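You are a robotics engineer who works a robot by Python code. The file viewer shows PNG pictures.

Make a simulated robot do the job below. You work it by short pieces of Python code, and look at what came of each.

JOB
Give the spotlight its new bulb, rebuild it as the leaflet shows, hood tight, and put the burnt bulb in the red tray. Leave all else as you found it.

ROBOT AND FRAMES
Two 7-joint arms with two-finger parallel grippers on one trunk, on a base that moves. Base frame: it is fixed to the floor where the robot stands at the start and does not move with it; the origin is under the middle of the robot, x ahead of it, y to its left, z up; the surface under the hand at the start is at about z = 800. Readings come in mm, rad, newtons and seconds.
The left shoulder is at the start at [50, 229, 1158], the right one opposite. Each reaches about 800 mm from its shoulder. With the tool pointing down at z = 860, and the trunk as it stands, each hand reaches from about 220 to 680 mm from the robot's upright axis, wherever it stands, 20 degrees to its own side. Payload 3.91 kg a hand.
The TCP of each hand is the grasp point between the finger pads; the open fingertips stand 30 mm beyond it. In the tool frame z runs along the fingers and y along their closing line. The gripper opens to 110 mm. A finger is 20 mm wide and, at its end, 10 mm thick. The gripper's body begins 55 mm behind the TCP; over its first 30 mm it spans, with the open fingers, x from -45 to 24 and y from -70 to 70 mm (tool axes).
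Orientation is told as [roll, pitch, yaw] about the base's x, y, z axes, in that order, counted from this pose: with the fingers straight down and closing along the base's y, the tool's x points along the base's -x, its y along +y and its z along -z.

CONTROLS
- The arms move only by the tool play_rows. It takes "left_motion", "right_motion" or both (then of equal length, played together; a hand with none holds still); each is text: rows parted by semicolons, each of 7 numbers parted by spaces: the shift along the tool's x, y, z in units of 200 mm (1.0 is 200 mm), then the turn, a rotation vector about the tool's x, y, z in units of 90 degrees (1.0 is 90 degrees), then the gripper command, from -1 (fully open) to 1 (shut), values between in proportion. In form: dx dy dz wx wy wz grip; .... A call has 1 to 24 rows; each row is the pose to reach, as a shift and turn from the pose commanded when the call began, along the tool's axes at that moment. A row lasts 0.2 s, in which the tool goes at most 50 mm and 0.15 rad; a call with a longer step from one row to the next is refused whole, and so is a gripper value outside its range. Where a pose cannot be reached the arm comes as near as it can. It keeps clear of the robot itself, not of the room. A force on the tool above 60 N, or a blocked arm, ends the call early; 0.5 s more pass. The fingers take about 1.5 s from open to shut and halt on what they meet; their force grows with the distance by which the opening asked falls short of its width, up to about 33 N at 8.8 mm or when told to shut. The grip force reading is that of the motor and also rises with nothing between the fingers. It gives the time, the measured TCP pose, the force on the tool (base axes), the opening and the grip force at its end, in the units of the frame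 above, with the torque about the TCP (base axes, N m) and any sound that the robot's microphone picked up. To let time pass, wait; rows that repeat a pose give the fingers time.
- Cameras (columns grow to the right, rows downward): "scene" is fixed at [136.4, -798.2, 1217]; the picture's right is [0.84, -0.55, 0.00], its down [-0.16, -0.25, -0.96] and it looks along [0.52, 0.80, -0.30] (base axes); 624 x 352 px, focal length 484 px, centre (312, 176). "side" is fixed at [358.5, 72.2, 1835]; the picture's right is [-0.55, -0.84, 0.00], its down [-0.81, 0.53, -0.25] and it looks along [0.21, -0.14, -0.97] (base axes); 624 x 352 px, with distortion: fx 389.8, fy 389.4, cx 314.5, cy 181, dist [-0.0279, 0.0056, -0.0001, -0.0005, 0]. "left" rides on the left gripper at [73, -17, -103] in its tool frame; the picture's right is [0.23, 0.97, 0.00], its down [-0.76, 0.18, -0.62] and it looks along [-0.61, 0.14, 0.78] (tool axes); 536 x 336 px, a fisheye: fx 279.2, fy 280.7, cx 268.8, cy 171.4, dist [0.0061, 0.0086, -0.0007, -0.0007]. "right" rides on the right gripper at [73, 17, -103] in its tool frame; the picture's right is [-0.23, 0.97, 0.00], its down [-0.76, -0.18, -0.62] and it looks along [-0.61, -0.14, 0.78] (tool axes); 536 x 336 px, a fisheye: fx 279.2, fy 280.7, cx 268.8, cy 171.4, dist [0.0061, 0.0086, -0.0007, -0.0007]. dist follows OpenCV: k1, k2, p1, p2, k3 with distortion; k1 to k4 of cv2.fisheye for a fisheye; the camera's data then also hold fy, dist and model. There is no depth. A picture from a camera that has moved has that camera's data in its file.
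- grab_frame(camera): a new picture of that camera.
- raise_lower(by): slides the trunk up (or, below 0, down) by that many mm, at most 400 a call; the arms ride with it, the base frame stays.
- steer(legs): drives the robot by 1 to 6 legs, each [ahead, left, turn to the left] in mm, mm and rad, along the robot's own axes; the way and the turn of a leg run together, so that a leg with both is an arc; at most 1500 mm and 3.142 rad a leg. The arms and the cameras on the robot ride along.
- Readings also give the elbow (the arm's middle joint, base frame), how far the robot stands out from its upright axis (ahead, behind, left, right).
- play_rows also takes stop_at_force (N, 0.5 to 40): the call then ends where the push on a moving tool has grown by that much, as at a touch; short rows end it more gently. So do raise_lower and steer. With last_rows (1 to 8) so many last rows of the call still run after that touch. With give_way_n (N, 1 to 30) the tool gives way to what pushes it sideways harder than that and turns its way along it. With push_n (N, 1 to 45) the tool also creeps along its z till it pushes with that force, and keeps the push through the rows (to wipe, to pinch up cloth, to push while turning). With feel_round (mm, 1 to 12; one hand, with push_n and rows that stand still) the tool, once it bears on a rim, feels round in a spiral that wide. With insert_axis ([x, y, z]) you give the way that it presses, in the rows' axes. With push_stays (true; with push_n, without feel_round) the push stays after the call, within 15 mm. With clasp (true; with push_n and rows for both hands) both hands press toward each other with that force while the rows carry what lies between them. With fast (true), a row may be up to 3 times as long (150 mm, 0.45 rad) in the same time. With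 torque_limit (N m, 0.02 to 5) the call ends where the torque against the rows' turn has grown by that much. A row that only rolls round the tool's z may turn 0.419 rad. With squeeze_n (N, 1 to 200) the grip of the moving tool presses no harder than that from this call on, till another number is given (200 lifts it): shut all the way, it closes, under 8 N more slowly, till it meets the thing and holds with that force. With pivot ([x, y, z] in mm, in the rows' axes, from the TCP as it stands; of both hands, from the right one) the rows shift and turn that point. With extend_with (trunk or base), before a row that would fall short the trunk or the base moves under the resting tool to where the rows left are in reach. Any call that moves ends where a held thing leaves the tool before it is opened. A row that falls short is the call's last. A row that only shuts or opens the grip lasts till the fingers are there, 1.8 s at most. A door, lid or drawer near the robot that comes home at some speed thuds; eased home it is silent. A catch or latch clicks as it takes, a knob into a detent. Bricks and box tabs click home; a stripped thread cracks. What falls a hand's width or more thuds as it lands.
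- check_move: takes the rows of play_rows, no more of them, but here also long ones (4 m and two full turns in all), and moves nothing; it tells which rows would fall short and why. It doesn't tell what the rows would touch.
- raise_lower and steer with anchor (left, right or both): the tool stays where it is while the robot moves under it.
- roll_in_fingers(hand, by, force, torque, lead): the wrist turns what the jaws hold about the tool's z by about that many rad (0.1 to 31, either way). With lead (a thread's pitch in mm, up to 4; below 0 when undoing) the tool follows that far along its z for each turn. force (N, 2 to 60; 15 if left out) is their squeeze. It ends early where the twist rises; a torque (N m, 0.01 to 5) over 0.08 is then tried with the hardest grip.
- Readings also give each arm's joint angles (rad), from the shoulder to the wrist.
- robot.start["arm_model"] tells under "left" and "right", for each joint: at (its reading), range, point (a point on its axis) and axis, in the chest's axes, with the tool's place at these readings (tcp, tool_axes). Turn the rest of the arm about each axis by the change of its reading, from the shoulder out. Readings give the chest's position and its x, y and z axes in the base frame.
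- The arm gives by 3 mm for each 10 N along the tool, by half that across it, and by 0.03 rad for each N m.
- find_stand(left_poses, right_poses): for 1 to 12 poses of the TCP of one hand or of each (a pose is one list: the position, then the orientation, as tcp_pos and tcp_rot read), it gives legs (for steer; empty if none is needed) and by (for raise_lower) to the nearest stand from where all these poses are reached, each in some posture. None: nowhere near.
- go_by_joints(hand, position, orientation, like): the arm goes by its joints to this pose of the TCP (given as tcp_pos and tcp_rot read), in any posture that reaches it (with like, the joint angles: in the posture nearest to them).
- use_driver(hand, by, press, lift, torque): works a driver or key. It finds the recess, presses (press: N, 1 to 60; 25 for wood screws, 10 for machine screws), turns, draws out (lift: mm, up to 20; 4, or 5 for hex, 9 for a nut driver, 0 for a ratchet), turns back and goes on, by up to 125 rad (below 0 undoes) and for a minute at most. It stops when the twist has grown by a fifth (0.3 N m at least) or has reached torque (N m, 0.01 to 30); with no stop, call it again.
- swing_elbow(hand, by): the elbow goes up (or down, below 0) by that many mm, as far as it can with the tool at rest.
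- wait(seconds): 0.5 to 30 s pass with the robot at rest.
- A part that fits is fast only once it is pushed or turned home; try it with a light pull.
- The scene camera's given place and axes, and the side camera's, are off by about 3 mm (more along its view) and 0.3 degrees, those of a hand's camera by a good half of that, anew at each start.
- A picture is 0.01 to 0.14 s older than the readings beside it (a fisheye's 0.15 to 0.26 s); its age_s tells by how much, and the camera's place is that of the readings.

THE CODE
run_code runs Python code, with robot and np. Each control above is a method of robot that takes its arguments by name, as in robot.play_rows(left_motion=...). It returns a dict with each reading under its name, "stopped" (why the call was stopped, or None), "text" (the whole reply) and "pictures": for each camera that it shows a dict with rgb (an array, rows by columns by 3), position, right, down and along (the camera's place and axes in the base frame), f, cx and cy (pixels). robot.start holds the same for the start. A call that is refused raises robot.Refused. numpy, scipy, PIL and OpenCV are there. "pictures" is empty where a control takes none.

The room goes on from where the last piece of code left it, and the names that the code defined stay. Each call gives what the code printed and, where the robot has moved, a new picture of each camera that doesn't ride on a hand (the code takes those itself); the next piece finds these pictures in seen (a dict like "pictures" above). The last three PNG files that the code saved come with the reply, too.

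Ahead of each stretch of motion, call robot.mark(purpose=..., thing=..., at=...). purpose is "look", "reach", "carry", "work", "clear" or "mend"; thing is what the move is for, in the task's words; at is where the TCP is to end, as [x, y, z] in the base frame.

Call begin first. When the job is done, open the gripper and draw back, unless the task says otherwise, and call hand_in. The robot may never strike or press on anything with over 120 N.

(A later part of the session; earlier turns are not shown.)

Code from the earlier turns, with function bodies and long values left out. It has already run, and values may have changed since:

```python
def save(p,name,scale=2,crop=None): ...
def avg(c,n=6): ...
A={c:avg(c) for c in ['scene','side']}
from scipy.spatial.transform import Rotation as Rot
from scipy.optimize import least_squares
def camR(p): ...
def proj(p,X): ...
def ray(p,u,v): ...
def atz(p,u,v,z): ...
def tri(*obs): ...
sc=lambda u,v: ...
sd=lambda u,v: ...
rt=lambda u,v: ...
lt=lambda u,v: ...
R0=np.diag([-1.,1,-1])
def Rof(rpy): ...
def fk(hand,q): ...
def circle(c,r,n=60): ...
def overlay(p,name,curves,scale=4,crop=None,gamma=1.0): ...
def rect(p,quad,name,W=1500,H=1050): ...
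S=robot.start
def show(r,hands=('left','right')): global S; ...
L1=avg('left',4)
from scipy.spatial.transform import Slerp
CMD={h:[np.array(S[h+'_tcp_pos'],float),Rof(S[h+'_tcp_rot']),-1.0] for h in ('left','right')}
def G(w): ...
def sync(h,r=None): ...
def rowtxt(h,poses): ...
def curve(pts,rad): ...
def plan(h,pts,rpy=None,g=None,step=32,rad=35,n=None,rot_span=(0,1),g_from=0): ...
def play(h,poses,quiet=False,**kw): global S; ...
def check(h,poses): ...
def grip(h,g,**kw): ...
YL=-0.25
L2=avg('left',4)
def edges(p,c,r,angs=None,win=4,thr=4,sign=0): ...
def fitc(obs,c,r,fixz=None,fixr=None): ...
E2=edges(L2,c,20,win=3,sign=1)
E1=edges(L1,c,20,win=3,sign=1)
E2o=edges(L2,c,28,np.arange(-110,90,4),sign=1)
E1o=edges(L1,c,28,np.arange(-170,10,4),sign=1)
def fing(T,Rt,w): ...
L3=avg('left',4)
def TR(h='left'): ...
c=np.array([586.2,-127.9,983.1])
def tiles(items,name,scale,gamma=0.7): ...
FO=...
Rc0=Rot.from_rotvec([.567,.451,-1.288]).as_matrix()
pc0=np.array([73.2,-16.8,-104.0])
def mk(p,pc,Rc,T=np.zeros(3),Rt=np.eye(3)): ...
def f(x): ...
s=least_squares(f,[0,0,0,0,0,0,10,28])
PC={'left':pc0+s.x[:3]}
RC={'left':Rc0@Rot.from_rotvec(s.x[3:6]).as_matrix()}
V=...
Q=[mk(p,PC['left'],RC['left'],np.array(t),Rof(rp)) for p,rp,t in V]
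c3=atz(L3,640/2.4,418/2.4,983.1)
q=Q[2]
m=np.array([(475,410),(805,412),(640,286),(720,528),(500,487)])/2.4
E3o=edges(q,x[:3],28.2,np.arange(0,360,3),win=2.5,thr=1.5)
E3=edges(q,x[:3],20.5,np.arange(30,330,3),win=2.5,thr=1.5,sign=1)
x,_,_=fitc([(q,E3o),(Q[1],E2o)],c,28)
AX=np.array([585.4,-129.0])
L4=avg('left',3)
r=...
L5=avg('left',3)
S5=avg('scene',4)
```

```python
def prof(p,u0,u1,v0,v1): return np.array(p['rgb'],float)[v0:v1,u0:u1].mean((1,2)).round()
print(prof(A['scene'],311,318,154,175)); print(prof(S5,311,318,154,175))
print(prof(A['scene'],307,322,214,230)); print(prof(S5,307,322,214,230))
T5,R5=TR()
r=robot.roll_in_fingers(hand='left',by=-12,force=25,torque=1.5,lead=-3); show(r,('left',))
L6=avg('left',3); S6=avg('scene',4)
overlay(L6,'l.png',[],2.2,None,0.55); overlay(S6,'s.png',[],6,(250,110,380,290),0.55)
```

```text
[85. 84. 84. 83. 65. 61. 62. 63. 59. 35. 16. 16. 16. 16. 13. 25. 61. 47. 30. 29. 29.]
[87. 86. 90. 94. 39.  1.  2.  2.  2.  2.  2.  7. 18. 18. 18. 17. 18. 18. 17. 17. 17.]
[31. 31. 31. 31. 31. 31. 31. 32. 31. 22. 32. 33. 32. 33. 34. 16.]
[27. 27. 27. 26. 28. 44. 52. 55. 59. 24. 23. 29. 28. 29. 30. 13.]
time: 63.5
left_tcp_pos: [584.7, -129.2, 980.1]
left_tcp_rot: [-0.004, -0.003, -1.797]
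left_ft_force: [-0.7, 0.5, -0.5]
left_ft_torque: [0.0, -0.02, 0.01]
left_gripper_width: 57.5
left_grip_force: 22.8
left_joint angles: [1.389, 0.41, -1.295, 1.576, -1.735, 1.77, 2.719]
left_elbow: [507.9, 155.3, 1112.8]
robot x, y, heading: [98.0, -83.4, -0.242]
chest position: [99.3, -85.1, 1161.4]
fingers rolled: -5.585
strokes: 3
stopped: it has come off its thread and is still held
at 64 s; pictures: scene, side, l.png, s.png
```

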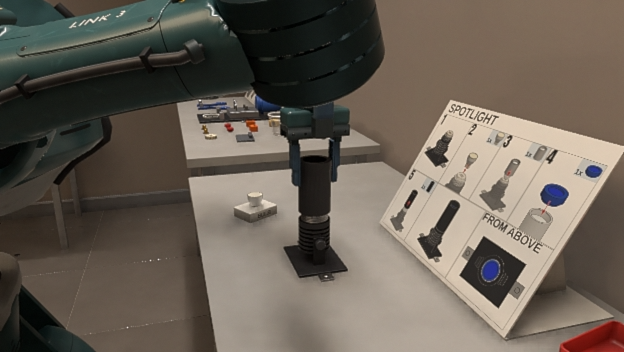

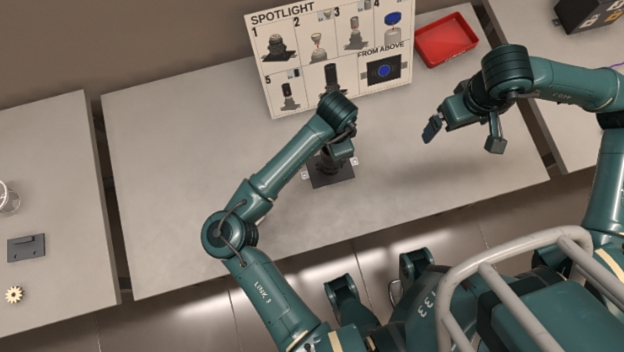

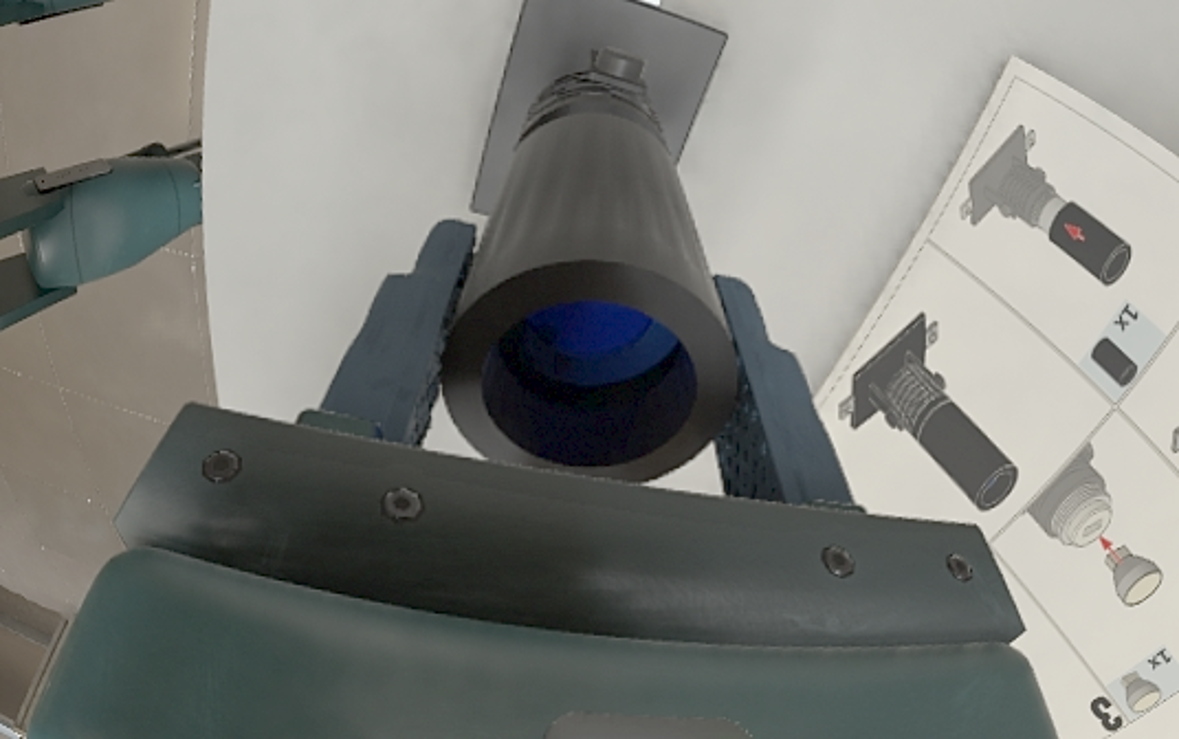

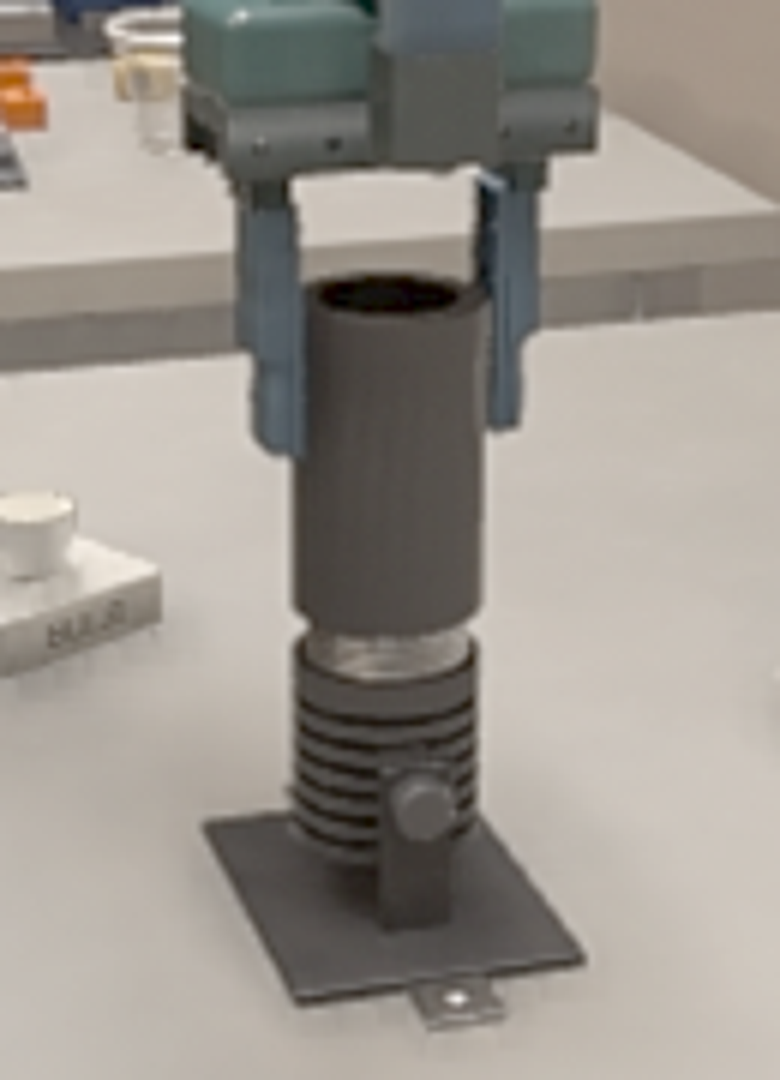

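```python
overlay(L6,'leaf3.png',[],9,(440,180,536,290),0.9)
sync('left'); CMD['left'][2]=1.0
H0=CMD['left'][0].copy(); HP=np.array([520.,25]); YH=3.65
ps=plan('left',[[H0[0],H0[1],1100],[*HP,1100],[*HP,892]],[0,0,YH],1.0,step=34,rad=[28,70],rot_span=(0.25,0.9)); print(len(ps)); check('left',ps)
robot.mark(purpose='carry',thing='hood',at=[*HP,879])
r=play('left',ps)
if not r['stopped']:
    r=play('left',plan('left',[[*HP,870]],n=6),stop_at_force=3)
L7=avg('left',3); S7=avg('scene',5)
overlay(L7,'l.png',[],2.2,None,0.55); overlay(S7,'s.png',[],6,(200,130,370,290),0.55)
```

```text
17
every row is in reach
time: 64.8
left_tcp_pos: [585.5, -129.0, 1060.9]
left_tcp_rot: [-0.004, -0.003, -1.797]
left_ft_force: [0.2, 0.8, -0.3]
left_ft_torque: [0.02, 0.01, -0.01]
left_gripper_width: 12.7
left_grip_force: 0.0
left_joint angles: [1.665, 0.414, -1.419, 1.534, -1.485, 1.761, 2.726]
left_elbow: [511.2, 158.7, 1192.4]
left joints allow a turn about the tool's z of: [5.585, -0.175]
robot x, y, heading: [98.0, -83.4, -0.242]
chest position: [100.5, -85.6, 1160.7]
stopped in row 4 (left hand): the held thing left the tool; the commanded pose is now the measured one
at 65 s; pictures: scene, side, leaf3.png, l.png, s.png
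```

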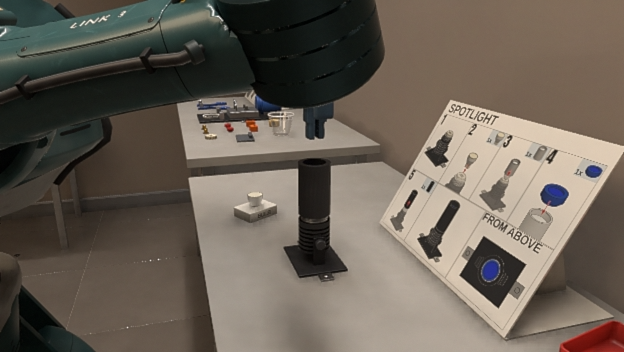

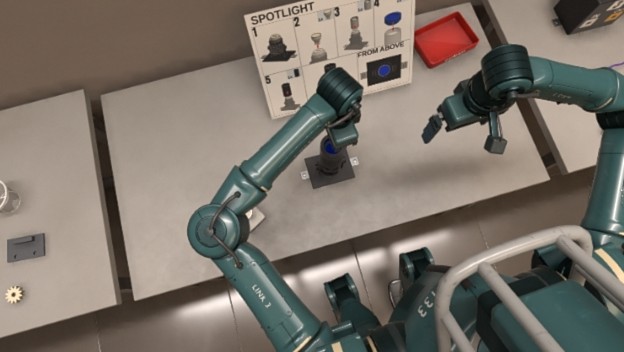

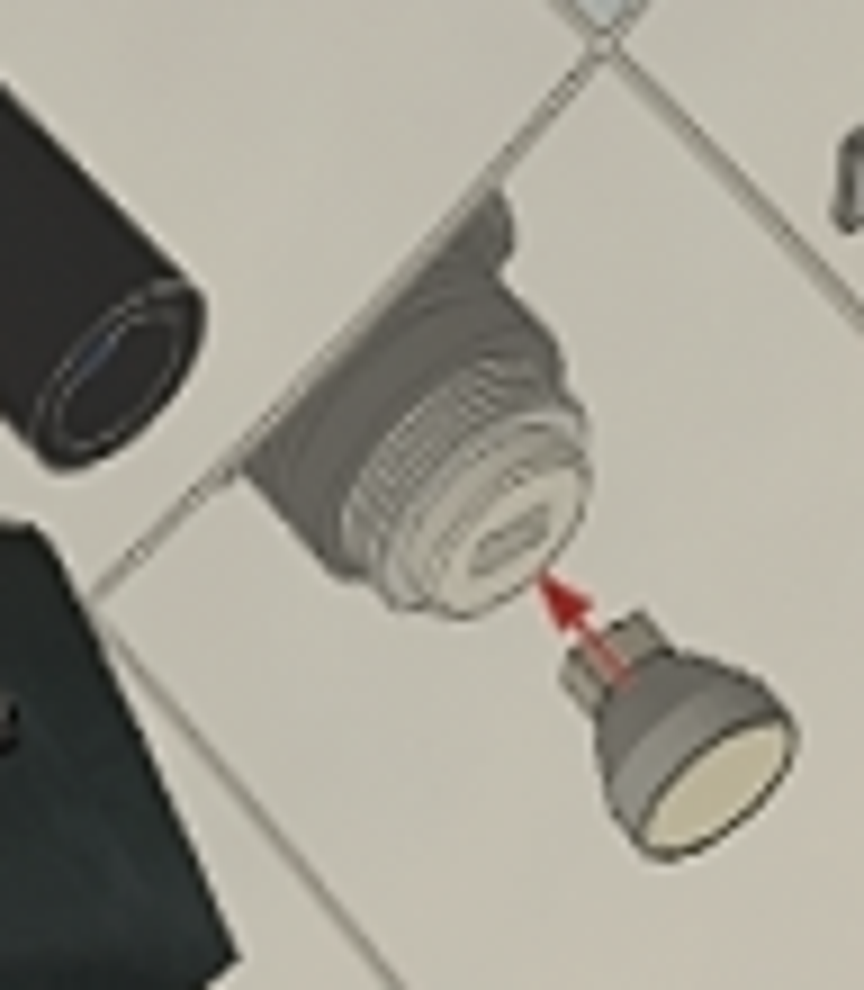

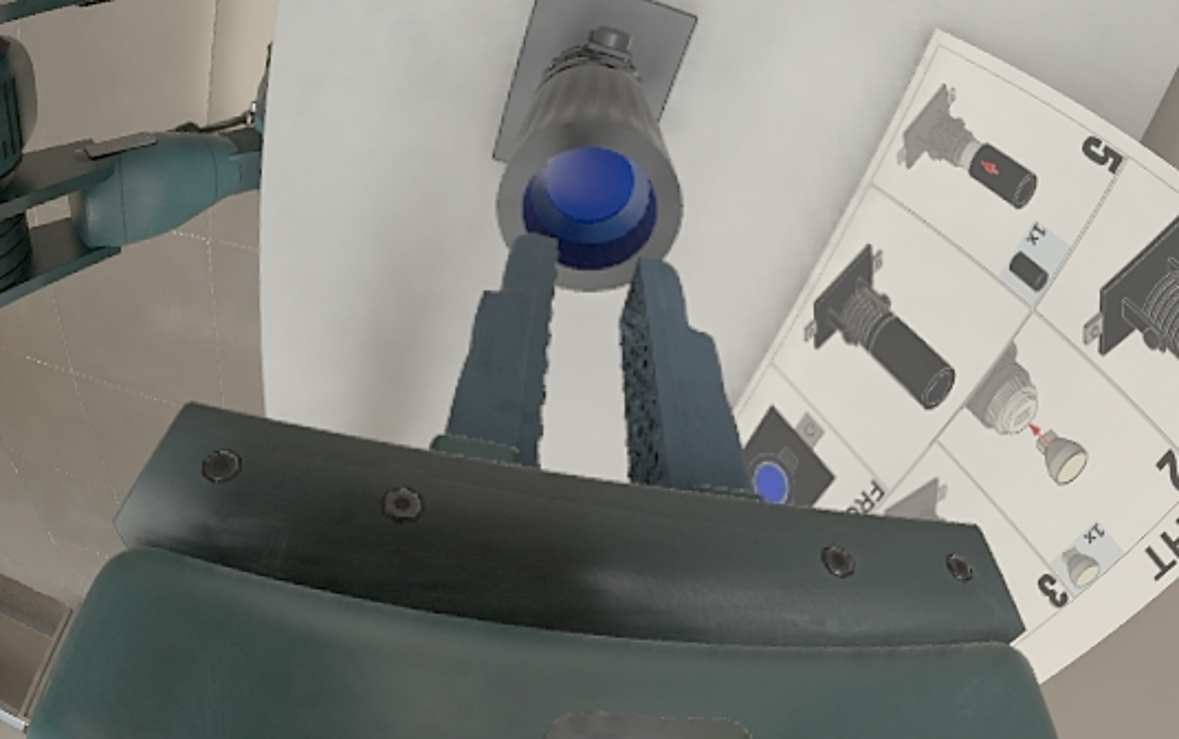

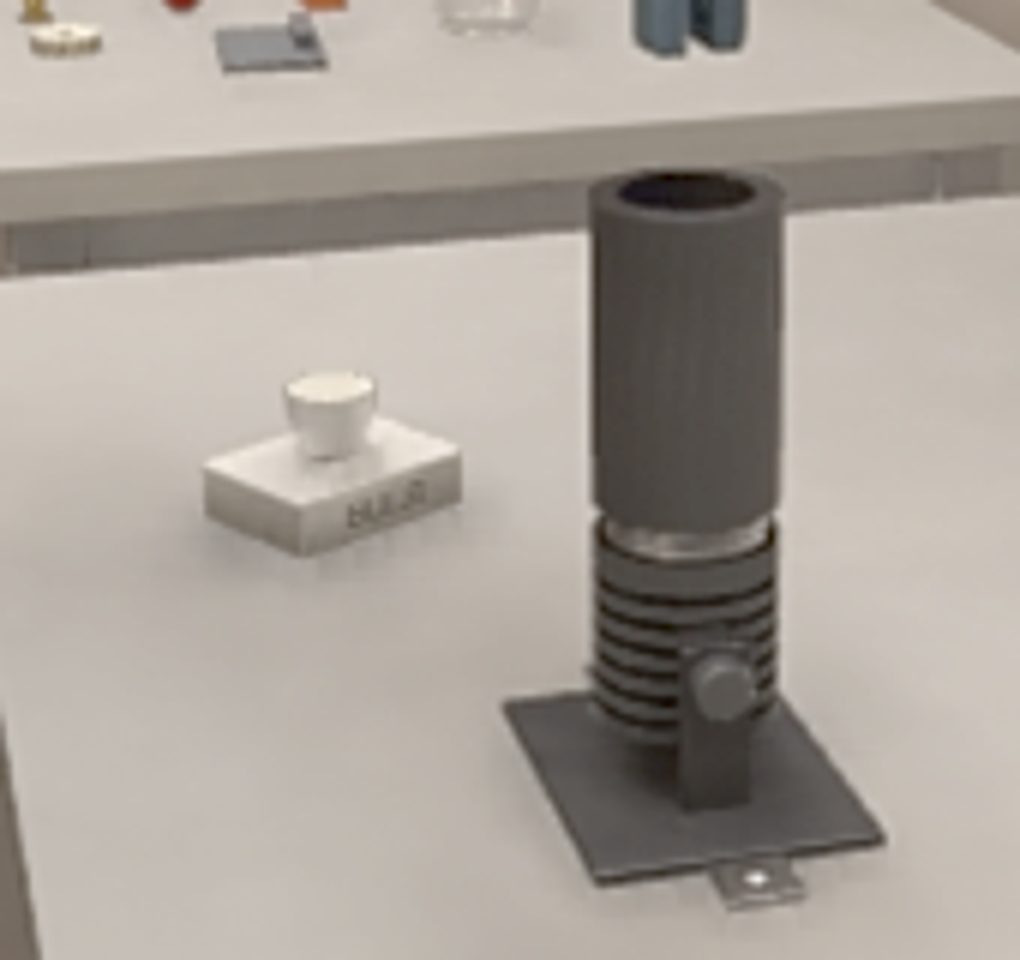

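```python
tiles([(p,(292,150,336,240)) for p in (A['scene'],S5,S6,S7)],'a.png',9,0.5)
R7=avg('right',5); overlay(R7,'r.png',[],7,(350,20,510,150),0.6)
for p in (A['scene'],S5,S6,S7): print(prof(p,311,318,152,172),prof(p,307,322,213,226))
for nm,p in [('L4',L4),('L5',L5),('L6',L6)]:
    q=mk(p,PC['left'],RC['left'],np.zeros(3),R0); x=np.array([0,0,16.5])
    for w in (6,3,2):
        E=edges(q,x[:3],28.9,np.arange(0,360,3),win=w,thr=1.5); x,e,n=fitc([(q,E)],x[:3],28.9,fixr=28.9)
    print(nm,x,e,n)
q=mk(L7,PC['left'],RC['left'],np.zeros(3),R0); x=np.array([0,0,-70.])
for w in (6,3,2):
    E=edges(q,x[:3],28.9,np.arange(0,360,3),win=w,thr=1.5); x,e,n=fitc([(q,E)],x[:3],28.9,fixr=28.9)
print('L7',x,e,n)
print(robot.grab_frame(camera='left')['text'])
```

```text
[86. 86. 85. 84. 84. 83. 65. 61. 62. 63. 59. 35. 16. 16. 16. 16. 13. 25. 61. 47.] [31. 31. 31. 31. 31. 31. 31. 31. 32. 31. 22. 32. 33.]
[88. 88. 87. 86. 90. 94. 39.  1.  2.  2.  2.  2.  2.  7. 18. 18. 18. 17. 18. 18.] [27. 27. 27. 27. 26. 28. 44. 52. 55. 59. 24. 23. 29.]
[90. 94. 97. 44.  5.  1.  2.  2.  1.  1. 13. 32. 29. 27. 27. 27. 27. 26. 26. 26.] [28. 26. 27. 49. 67. 59. 66. 67. 65. 68. 29. 23. 29.]
[87. 87. 86. 86. 88. 83. 36.  3.  6.  7.  7.  5.  8. 32. 45. 30. 27. 28. 28. 27.] [28. 28. 28. 28. 27. 31. 49. 52. 57. 61. 24. 23. 29.]
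L4 [ 0.62  0.4  16.98 28.9 ] 0.26 93
L5 [ 0.47  0.45 14.63 28.9 ] 0.19 96
L6 [ 1.55  0.32 13.22 28.9 ] 0.29 97
L7 [  0.08  -0.09 -71.09  28.9 ] 0.28 94
taken
at 65 s; pictures: a.png, r.png
```

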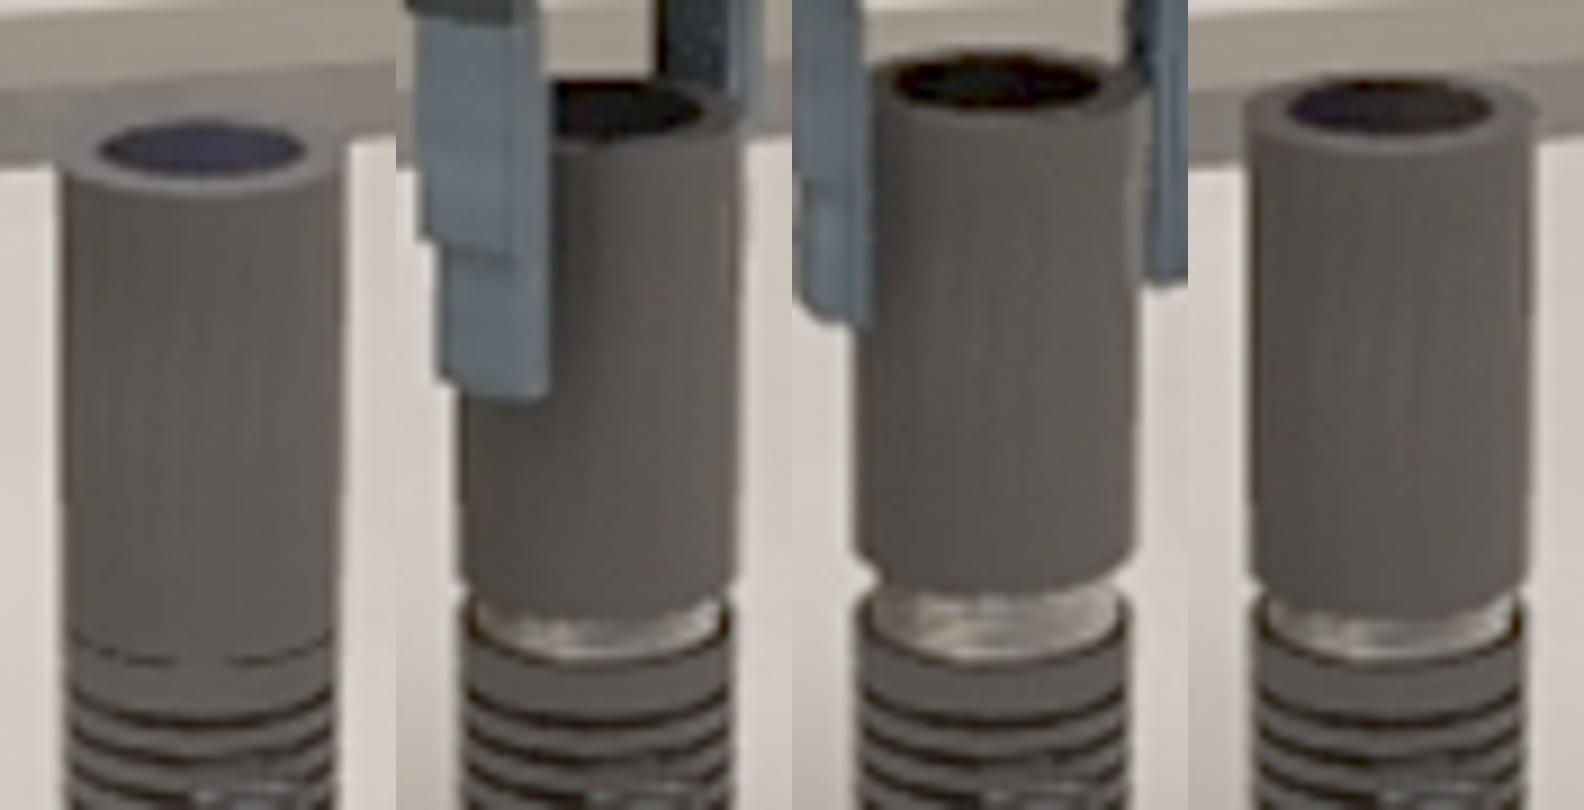

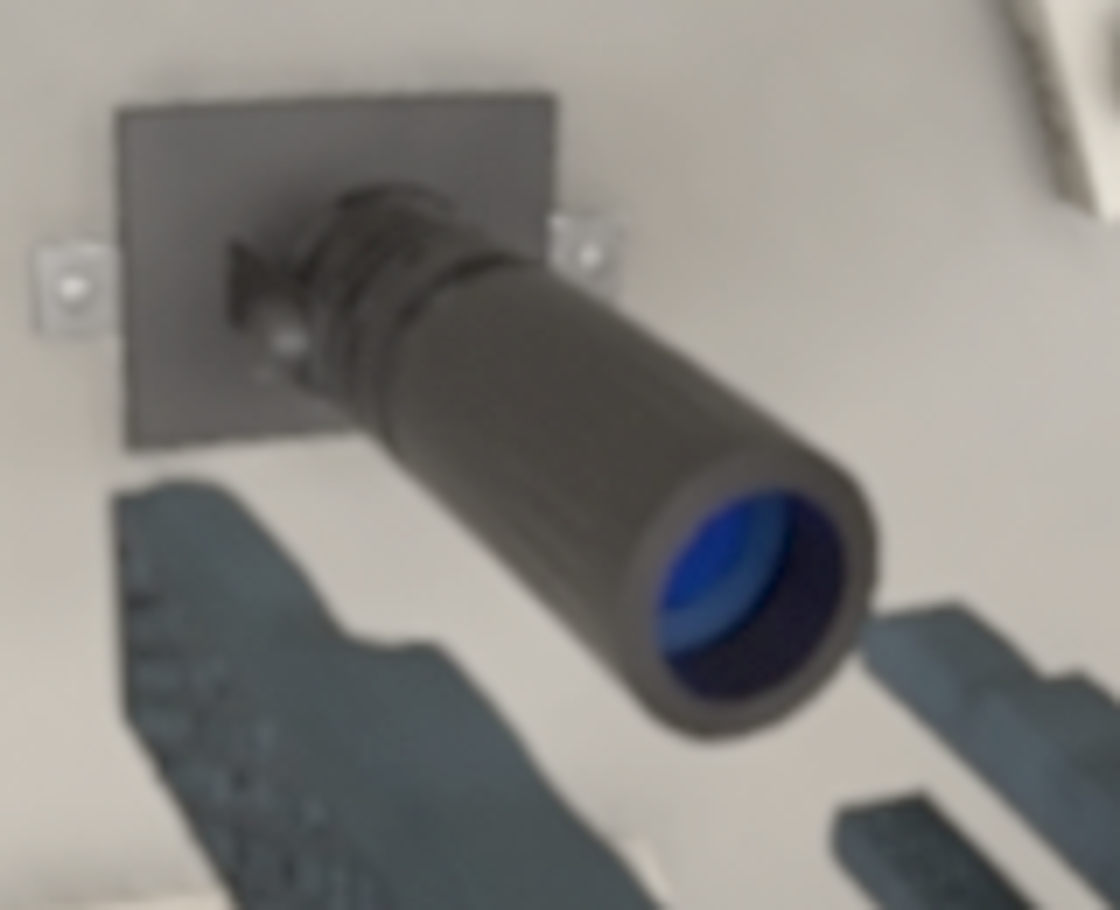

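```python
robot.mark(purpose='mend',thing='hood',at=[585.5,-129,968])
AX=np.array([585.5,-129.0]); YS=2.815
p0,Ra,_=CMD['left']; print(p0)
sl=Slerp([0,1],Rot.from_matrix([Ra,Rof([0,0,YS])]))
zs=[1058,1054,1049,1043,1036,1028,1018,1006,994,983,974,968]
ps=[(np.array([*AX,z]),sl((k+1)/12).as_matrix(),G(76)) for k,z in enumerate(zs)]
r=play('left',ps)
def hoodfit(p,z0,rr=28.9):
    q=mk(p,PC['left'],RC['left'],np.zeros(3),R0); x=np.array([0,0,z0],float)
    for w in (6,3,2):
        E=edges(q,x[:3],rr,np.arange(0,360,3),win=w,thr=1.5); x,e,n=fitc([(q,E)],x[:3],rr,fixr=rr)
    return x,e,n
print(hoodfit(avg('left',2),22))
if not r['stopped']:
    r=grip('left',1.0,squeeze_n=200)
    r=play('left',plan('left',[[*AX,993]],n=6),stop_at_force=8)
L8=avg('left',3); S8=avg('scene',5); print(hoodfit(L8,22))
overlay(L8,'l.png',[],2.2,None,0.55); overlay(S8,'s.png',[],7,(260,120,370,260),0.55)
```

```text
[ 585.5 -129.  1060.9]
time: 67.7
left_tcp_pos: [584.6, -128.3, 966.6]
left_tcp_rot: [0.0, 0.001, 2.817]
left_ft_force: [0.2, 0.3, 0.2]
left_ft_torque: [0.01, 0.02, 0.05]
left_gripper_width: 75.9
left_grip_force: 0.1
left_joint angles: [1.503, 0.436, -1.491, 1.585, -1.634, 1.621, 1.066]
left_elbow: [509.6, 161.3, 1142.4]
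left joints allow a turn about the tool's z of: [4.014, -1.92]
robot x, y, heading: [98.0, -83.5, -0.242]
chest position: [100.3, -85.6, 1160.7]
(array([ 1.05,  0.09, 21.59, 28.9 ]), 0.2, 91)
time: 69.1
left_tcp_pos: [584.6, -128.4, 966.9]
left_tcp_rot: [0.001, 0.001, 2.815]
left_ft_force: [-0.1, -0.1, 0.8]
left_mean force: [0.04, -0.54, -0.24]
left_ft_torque: [-0.02, 0.0, -0.01]
left_gripper_width: 57.7
left_grip_force: 32.6
left_joint angles: [1.503, 0.436, -1.491, 1.585, -1.632, 1.621, 1.065]
left_elbow: [509.6, 161.3, 1142.4]
left joints allow a turn about the tool's z of: [4.014, -1.92]
robot x, y, heading: [98.0, -83.4, -0.242]
chest position: [100.3, -85.7, 1160.7]
time: 70.2
left_tcp_pos: [584.9, -128.5, 966.9]
left_tcp_rot: [0.001, 0.001, 2.815]
left_ft_force: [-0.4, -0.6, -0.2]
left_ft_torque: [0.03, 0.0, 0.01]
left_gripper_width: 57.7
left_grip_force: 33.2
left_joint angles: [1.503, 0.436, -1.491, 1.585, -1.634, 1.621, 1.065]
left_elbow: [509.6, 161.3, 1142.4]
left joints allow a turn about the tool's z of: [4.014, -1.92]
robot x, y, heading: [98.1, -83.5, -0.242]
chest position: [100.5, -85.7, 1160.8]
stopped in row 3 (left hand): the force on the tool changed by as much as was asked; the commanded pose now lies on the row's line, as far along as the tool got
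(array([-0.35,  0.08, 23.45, 28.9 ]), 0.52, 90)
at 70 s; pictures: scene, side, l.png, s.png
```

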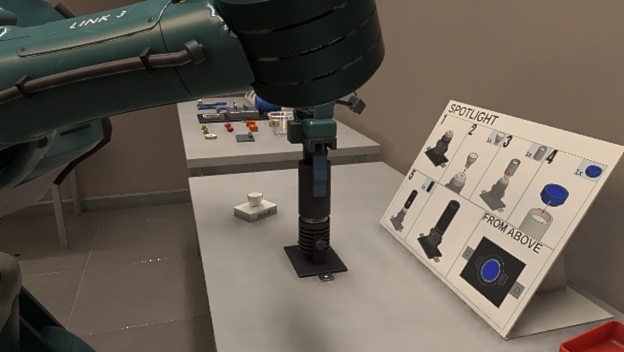

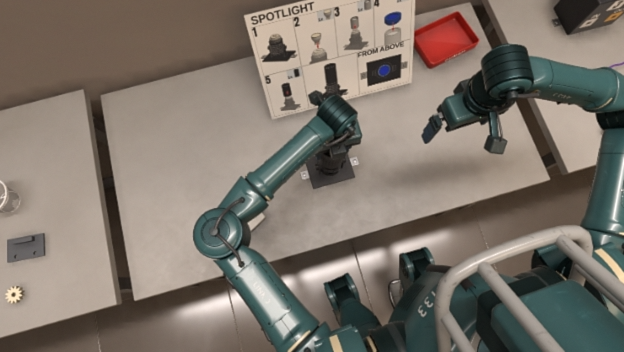

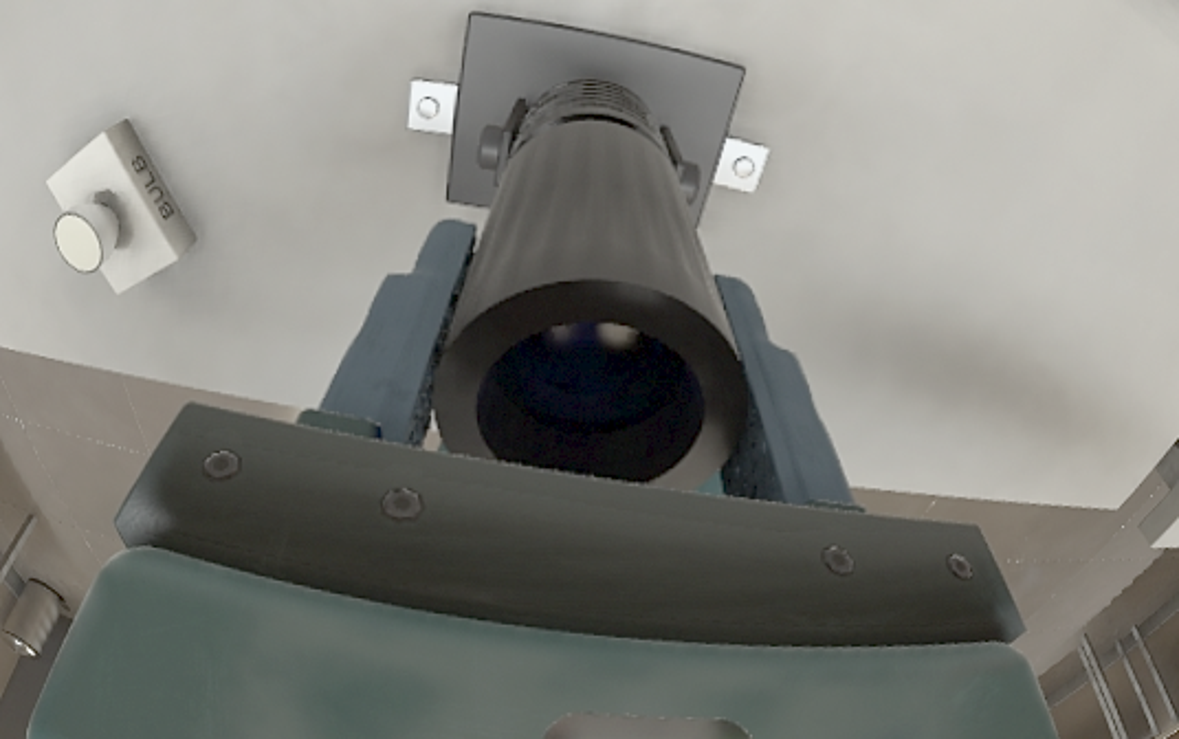

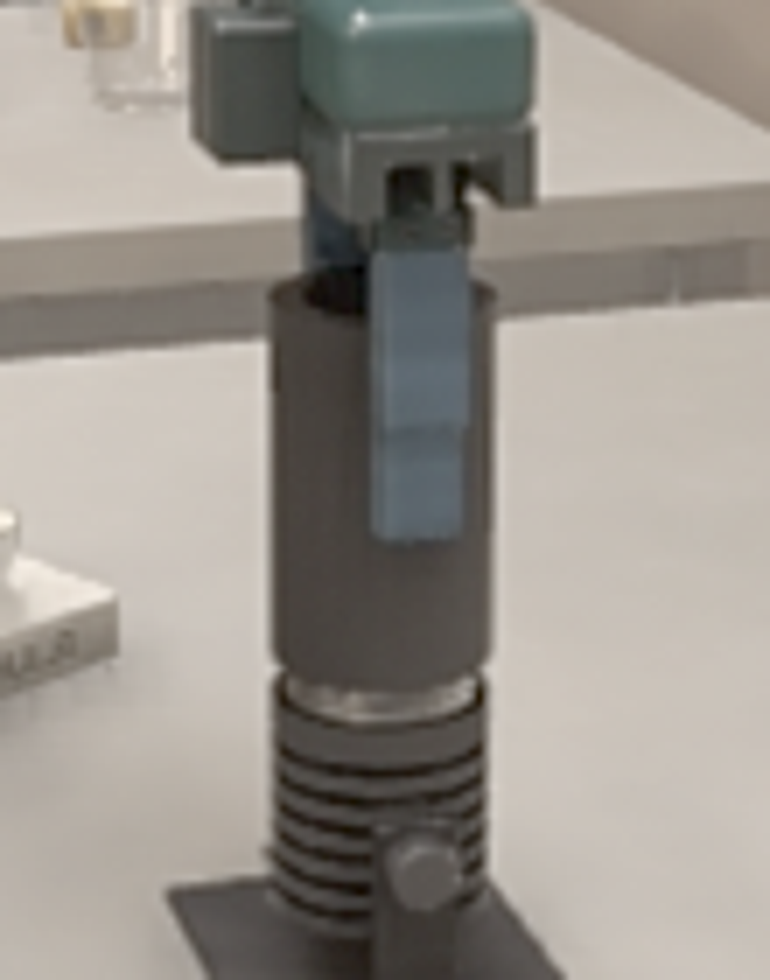

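```python
robot.mark(purpose='work',thing='hood',at=[585.5,-129,992])
CMD['left']=[np.array([*AX,968.]),Rof([0,0,YS]),1.0]
ps=[(np.array([*AX,968+0.25*k]),Rof([0,0,YS+0.14*k]),1.0) for k in range(1,10)]
ps+=[(np.array([*AX,970.25+dz]),Rof([0,0,YS+1.26+0.08*(k+1)]),1.0) for k,dz in enumerate([1.5,4,8,12.5,17,21.5])]
r=play('left',ps,stop_at_force=12)
L8=avg('left',3); S8=avg('scene',5); print(hoodfit(L8,22))
overlay(S8,'s.png',[],7,(260,120,370,260),0.55)
```

```text
time: 73.5
left_tcp_pos: [585.4, -129.8, 991.8]
left_tcp_rot: [0.003, -0.005, -1.732]
left_ft_force: [-0.4, -0.2, -0.9]
left_ft_torque: [-0.02, -0.01, -0.01]
left_gripper_width: 57.7
left_grip_force: 32.9
left_joint angles: [1.508, 0.428, -1.422, 1.576, -1.628, 1.689, 2.8]
left_elbow: [512.2, 160.3, 1142.6]
left joints allow a turn about the tool's z of: [5.76, -0.175]
robot x, y, heading: [98.0, -83.4, -0.242]
chest position: [100.3, -85.7, 1160.7]
(array([ 0.21,  0.37, 22.11, 28.9 ]), 0.29, 86)
at 74 s; pictures: scene, side, s.png
```

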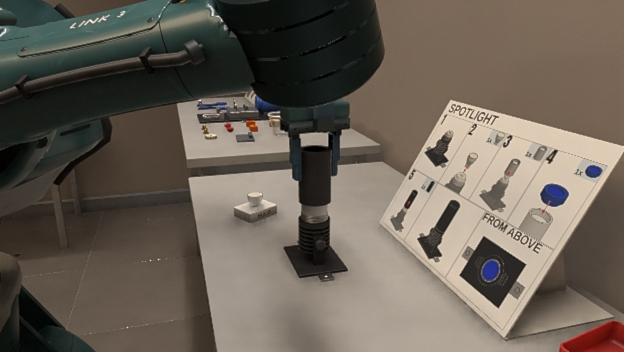

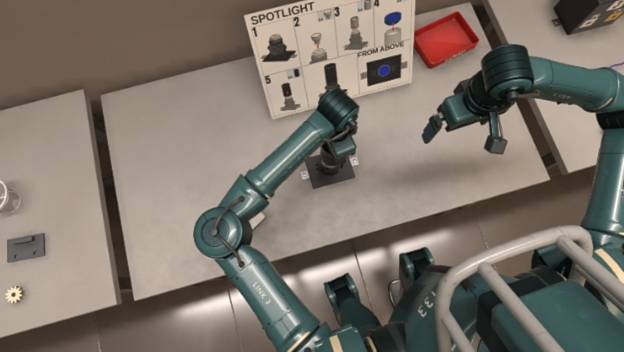

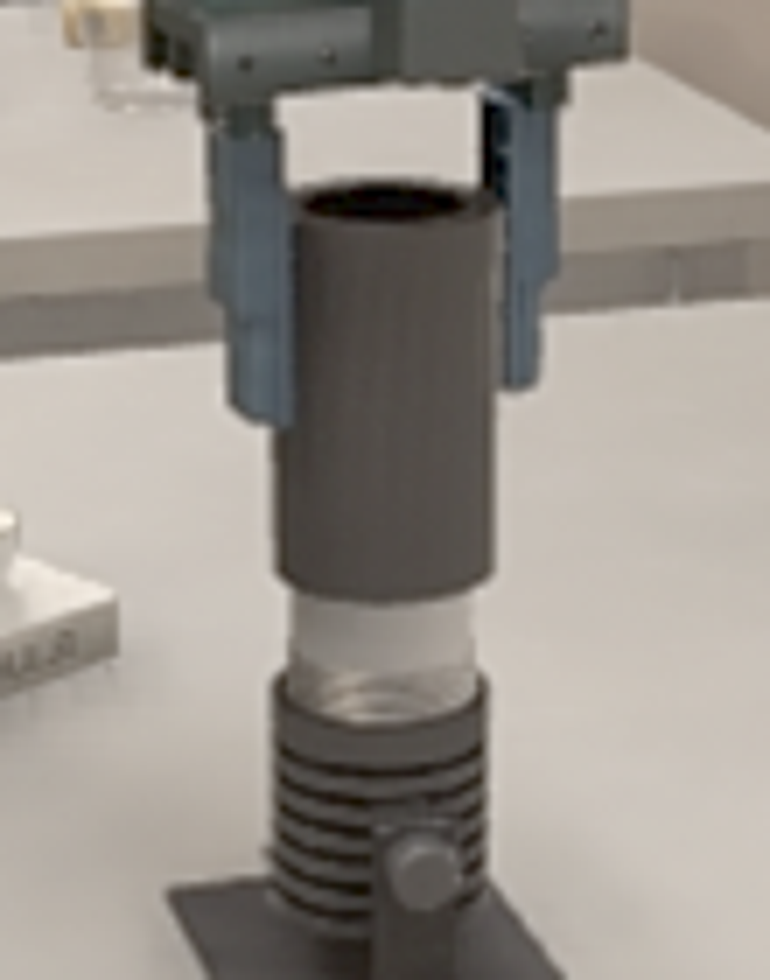

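```python
robot.mark(purpose='carry',thing='hood',at=[*HP,874])
r=play('left',plan('left',[[*AX,1056]],n=8),stop_at_force=8)
S9=avg('scene',3)
if not r['stopped'] and r['left_gripper_width']>55:
    ps=plan('left',[[*AX,1078],[*HP,1070],[*HP,888]],[0,0,YH],1.0,step=34,rad=[22,70],rot_span=(0.05,0.9))
    r=play('left',ps)
    if not r['stopped']:
        r=play('left',plan('left',[[*HP,864]],n=7),stop_at_force=3)
L9=avg('left',3); S10=avg('scene',5); print(hoodfit(L9,22))
overlay(L9,'l.png',[],2.2,None,0.55); overlay(S10,'s.png',[],6,(180,130,370,290),0.55)
```

```text
time: 76.6
left_tcp_pos: [586.1, -127.6, 1056.0]
left_tcp_rot: [-0.001, -0.001, -1.725]
left_ft_force: [-0.3, 0.7, -1.1]
left_ft_torque: [-0.02, 0.0, -0.01]
left_gripper_width: 57.7
left_grip_force: 32.7
left_joint angles: [1.662, 0.419, -1.429, 1.541, -1.491, 1.749, 2.798]
left_elbow: [508.2, 158.2, 1193.8]
left joints allow a turn about the tool's z of: [5.76, -0.175]
robot x, y, heading: [98.0, -83.4, -0.242]
chest position: [98.6, -86.0, 1162.0]
time: 79.5
left_tcp_pos: [519.8, 23.3, 887.2]
left_tcp_rot: [0.003, 0.002, -2.635]
left_ft_force: [0.2, -0.3, -1.2]
left_ft_torque: [0.01, -0.02, 0.01]
left_gripper_width: 57.7
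left_grip_force: 33.0
left_joint angles: [1.346, 0.96, -1.599, 2.087, -1.792, 1.449, 1.895]
left_elbow: [445.0, 313.6, 1112.9]
left joints allow a turn about the tool's z of: [4.887, -1.047]
robot x, y, heading: [98.0, -83.4, -0.242]
chest position: [99.9, -85.6, 1160.5]
time: 81.0
left_tcp_pos: [520.0, 24.8, 874.6]
left_tcp_rot: [0.001, 0.004, -2.633]
left_ft_force: [-0.7, 0.0, 0.7]
left_ft_torque: [0.06, -0.02, -0.01]
left_gripper_width: 57.7
left_grip_force: 32.6
left_joint angles: [1.319, 0.955, -1.609, 2.072, -1.82, 1.428, 1.892]
left_elbow: [445.0, 311.4, 1110.5]
left joints allow a turn about the tool's z of: [4.887, -1.047]
robot x, y, heading: [98.0, -83.4, -0.242]
chest position: [99.6, -85.7, 1160.5]
stopped in row 5 (left hand): the force on the tool changed by as much as was asked; the commanded pose now lies on the row's line, as far along as the tool got
(array([ 0.33,  0.34, 21.9 , 28.9 ]), 0.29, 81)
at 81 s; pictures: scene, side, l.png, s.png
```

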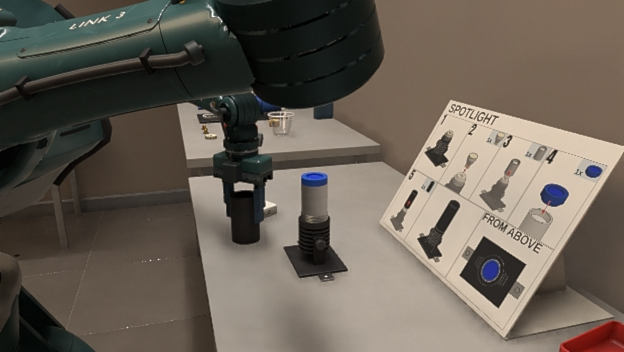

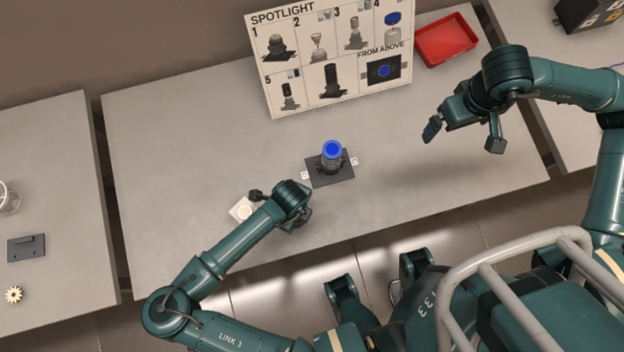

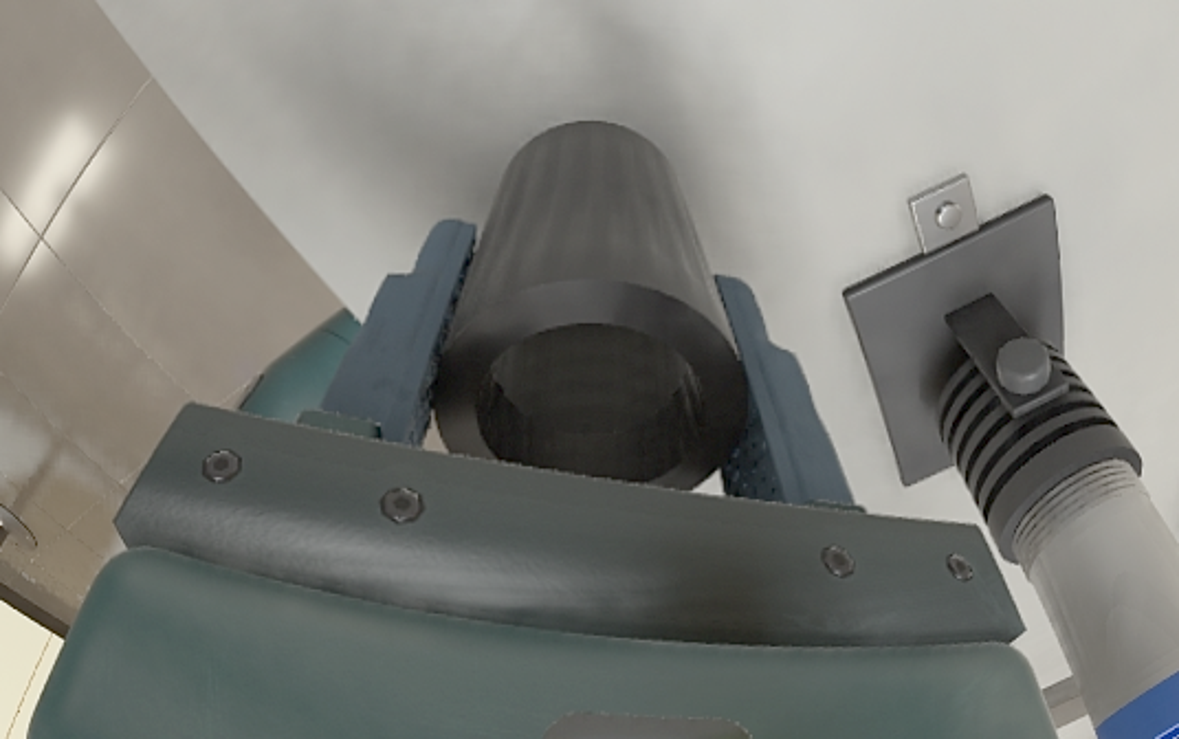

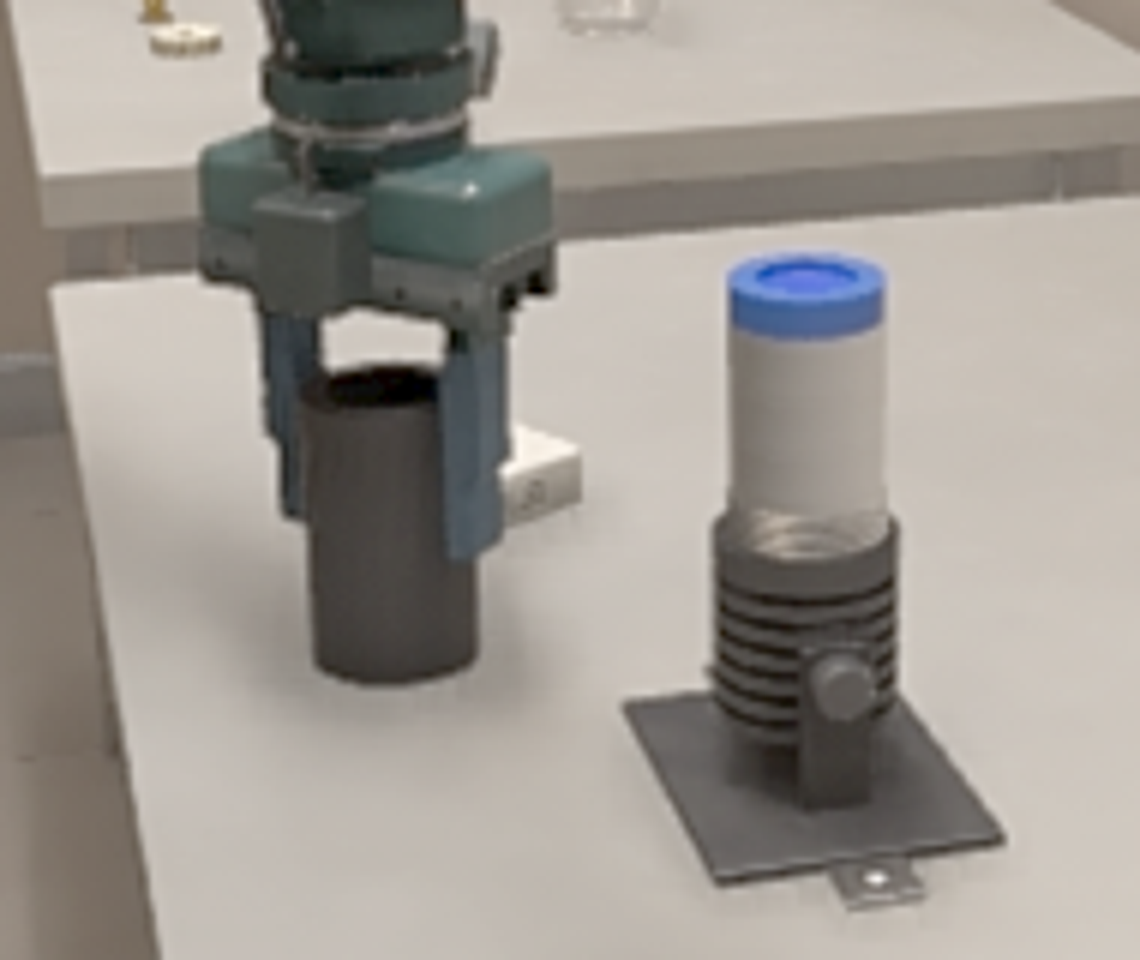

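```python
HZ=S['left_tcp_pos'][2]
axs=np.array([583.88,-124.61]); vd=axs-A['scene']['position'][:2]; vd/=np.linalg.norm(vd)
def zs_(v,r=0,ax=axs):
    zz=np.arange(780,1100,0.1); xy=ax-vd*r; uv=proj(A['scene'],np.c_[np.full_like(zz,xy[0]),np.full_like(zz,xy[1]),zz]); return round(float(zz[np.argmin(abs(uv[:,1]-v))])-3.5,1)
print('lens top',zs_(130+278/6),zs_(130+302/6,24),'lens bottom',zs_(130+340/6,24),'sleeve bottom',zs_(130+520/6,24),'body top',zs_(130+560/6,28.5))
overlay(S10,'s.png',[],14,(290,165,340,235),0.8)
Sd=avg('side',5); overlay(Sd,'s2.png',[],12,(300,130,365,195),0.8)
R9=avg('right',5); overlay(R9,'r.png',[],7,(350,20,510,150),0.8)
```

```text
lens top 962.5 962.8 lens bottom 951.5 sleeve bottom 896.3 body top 885.7
at 81 s; pictures: s.png, s2.png, r.png
```

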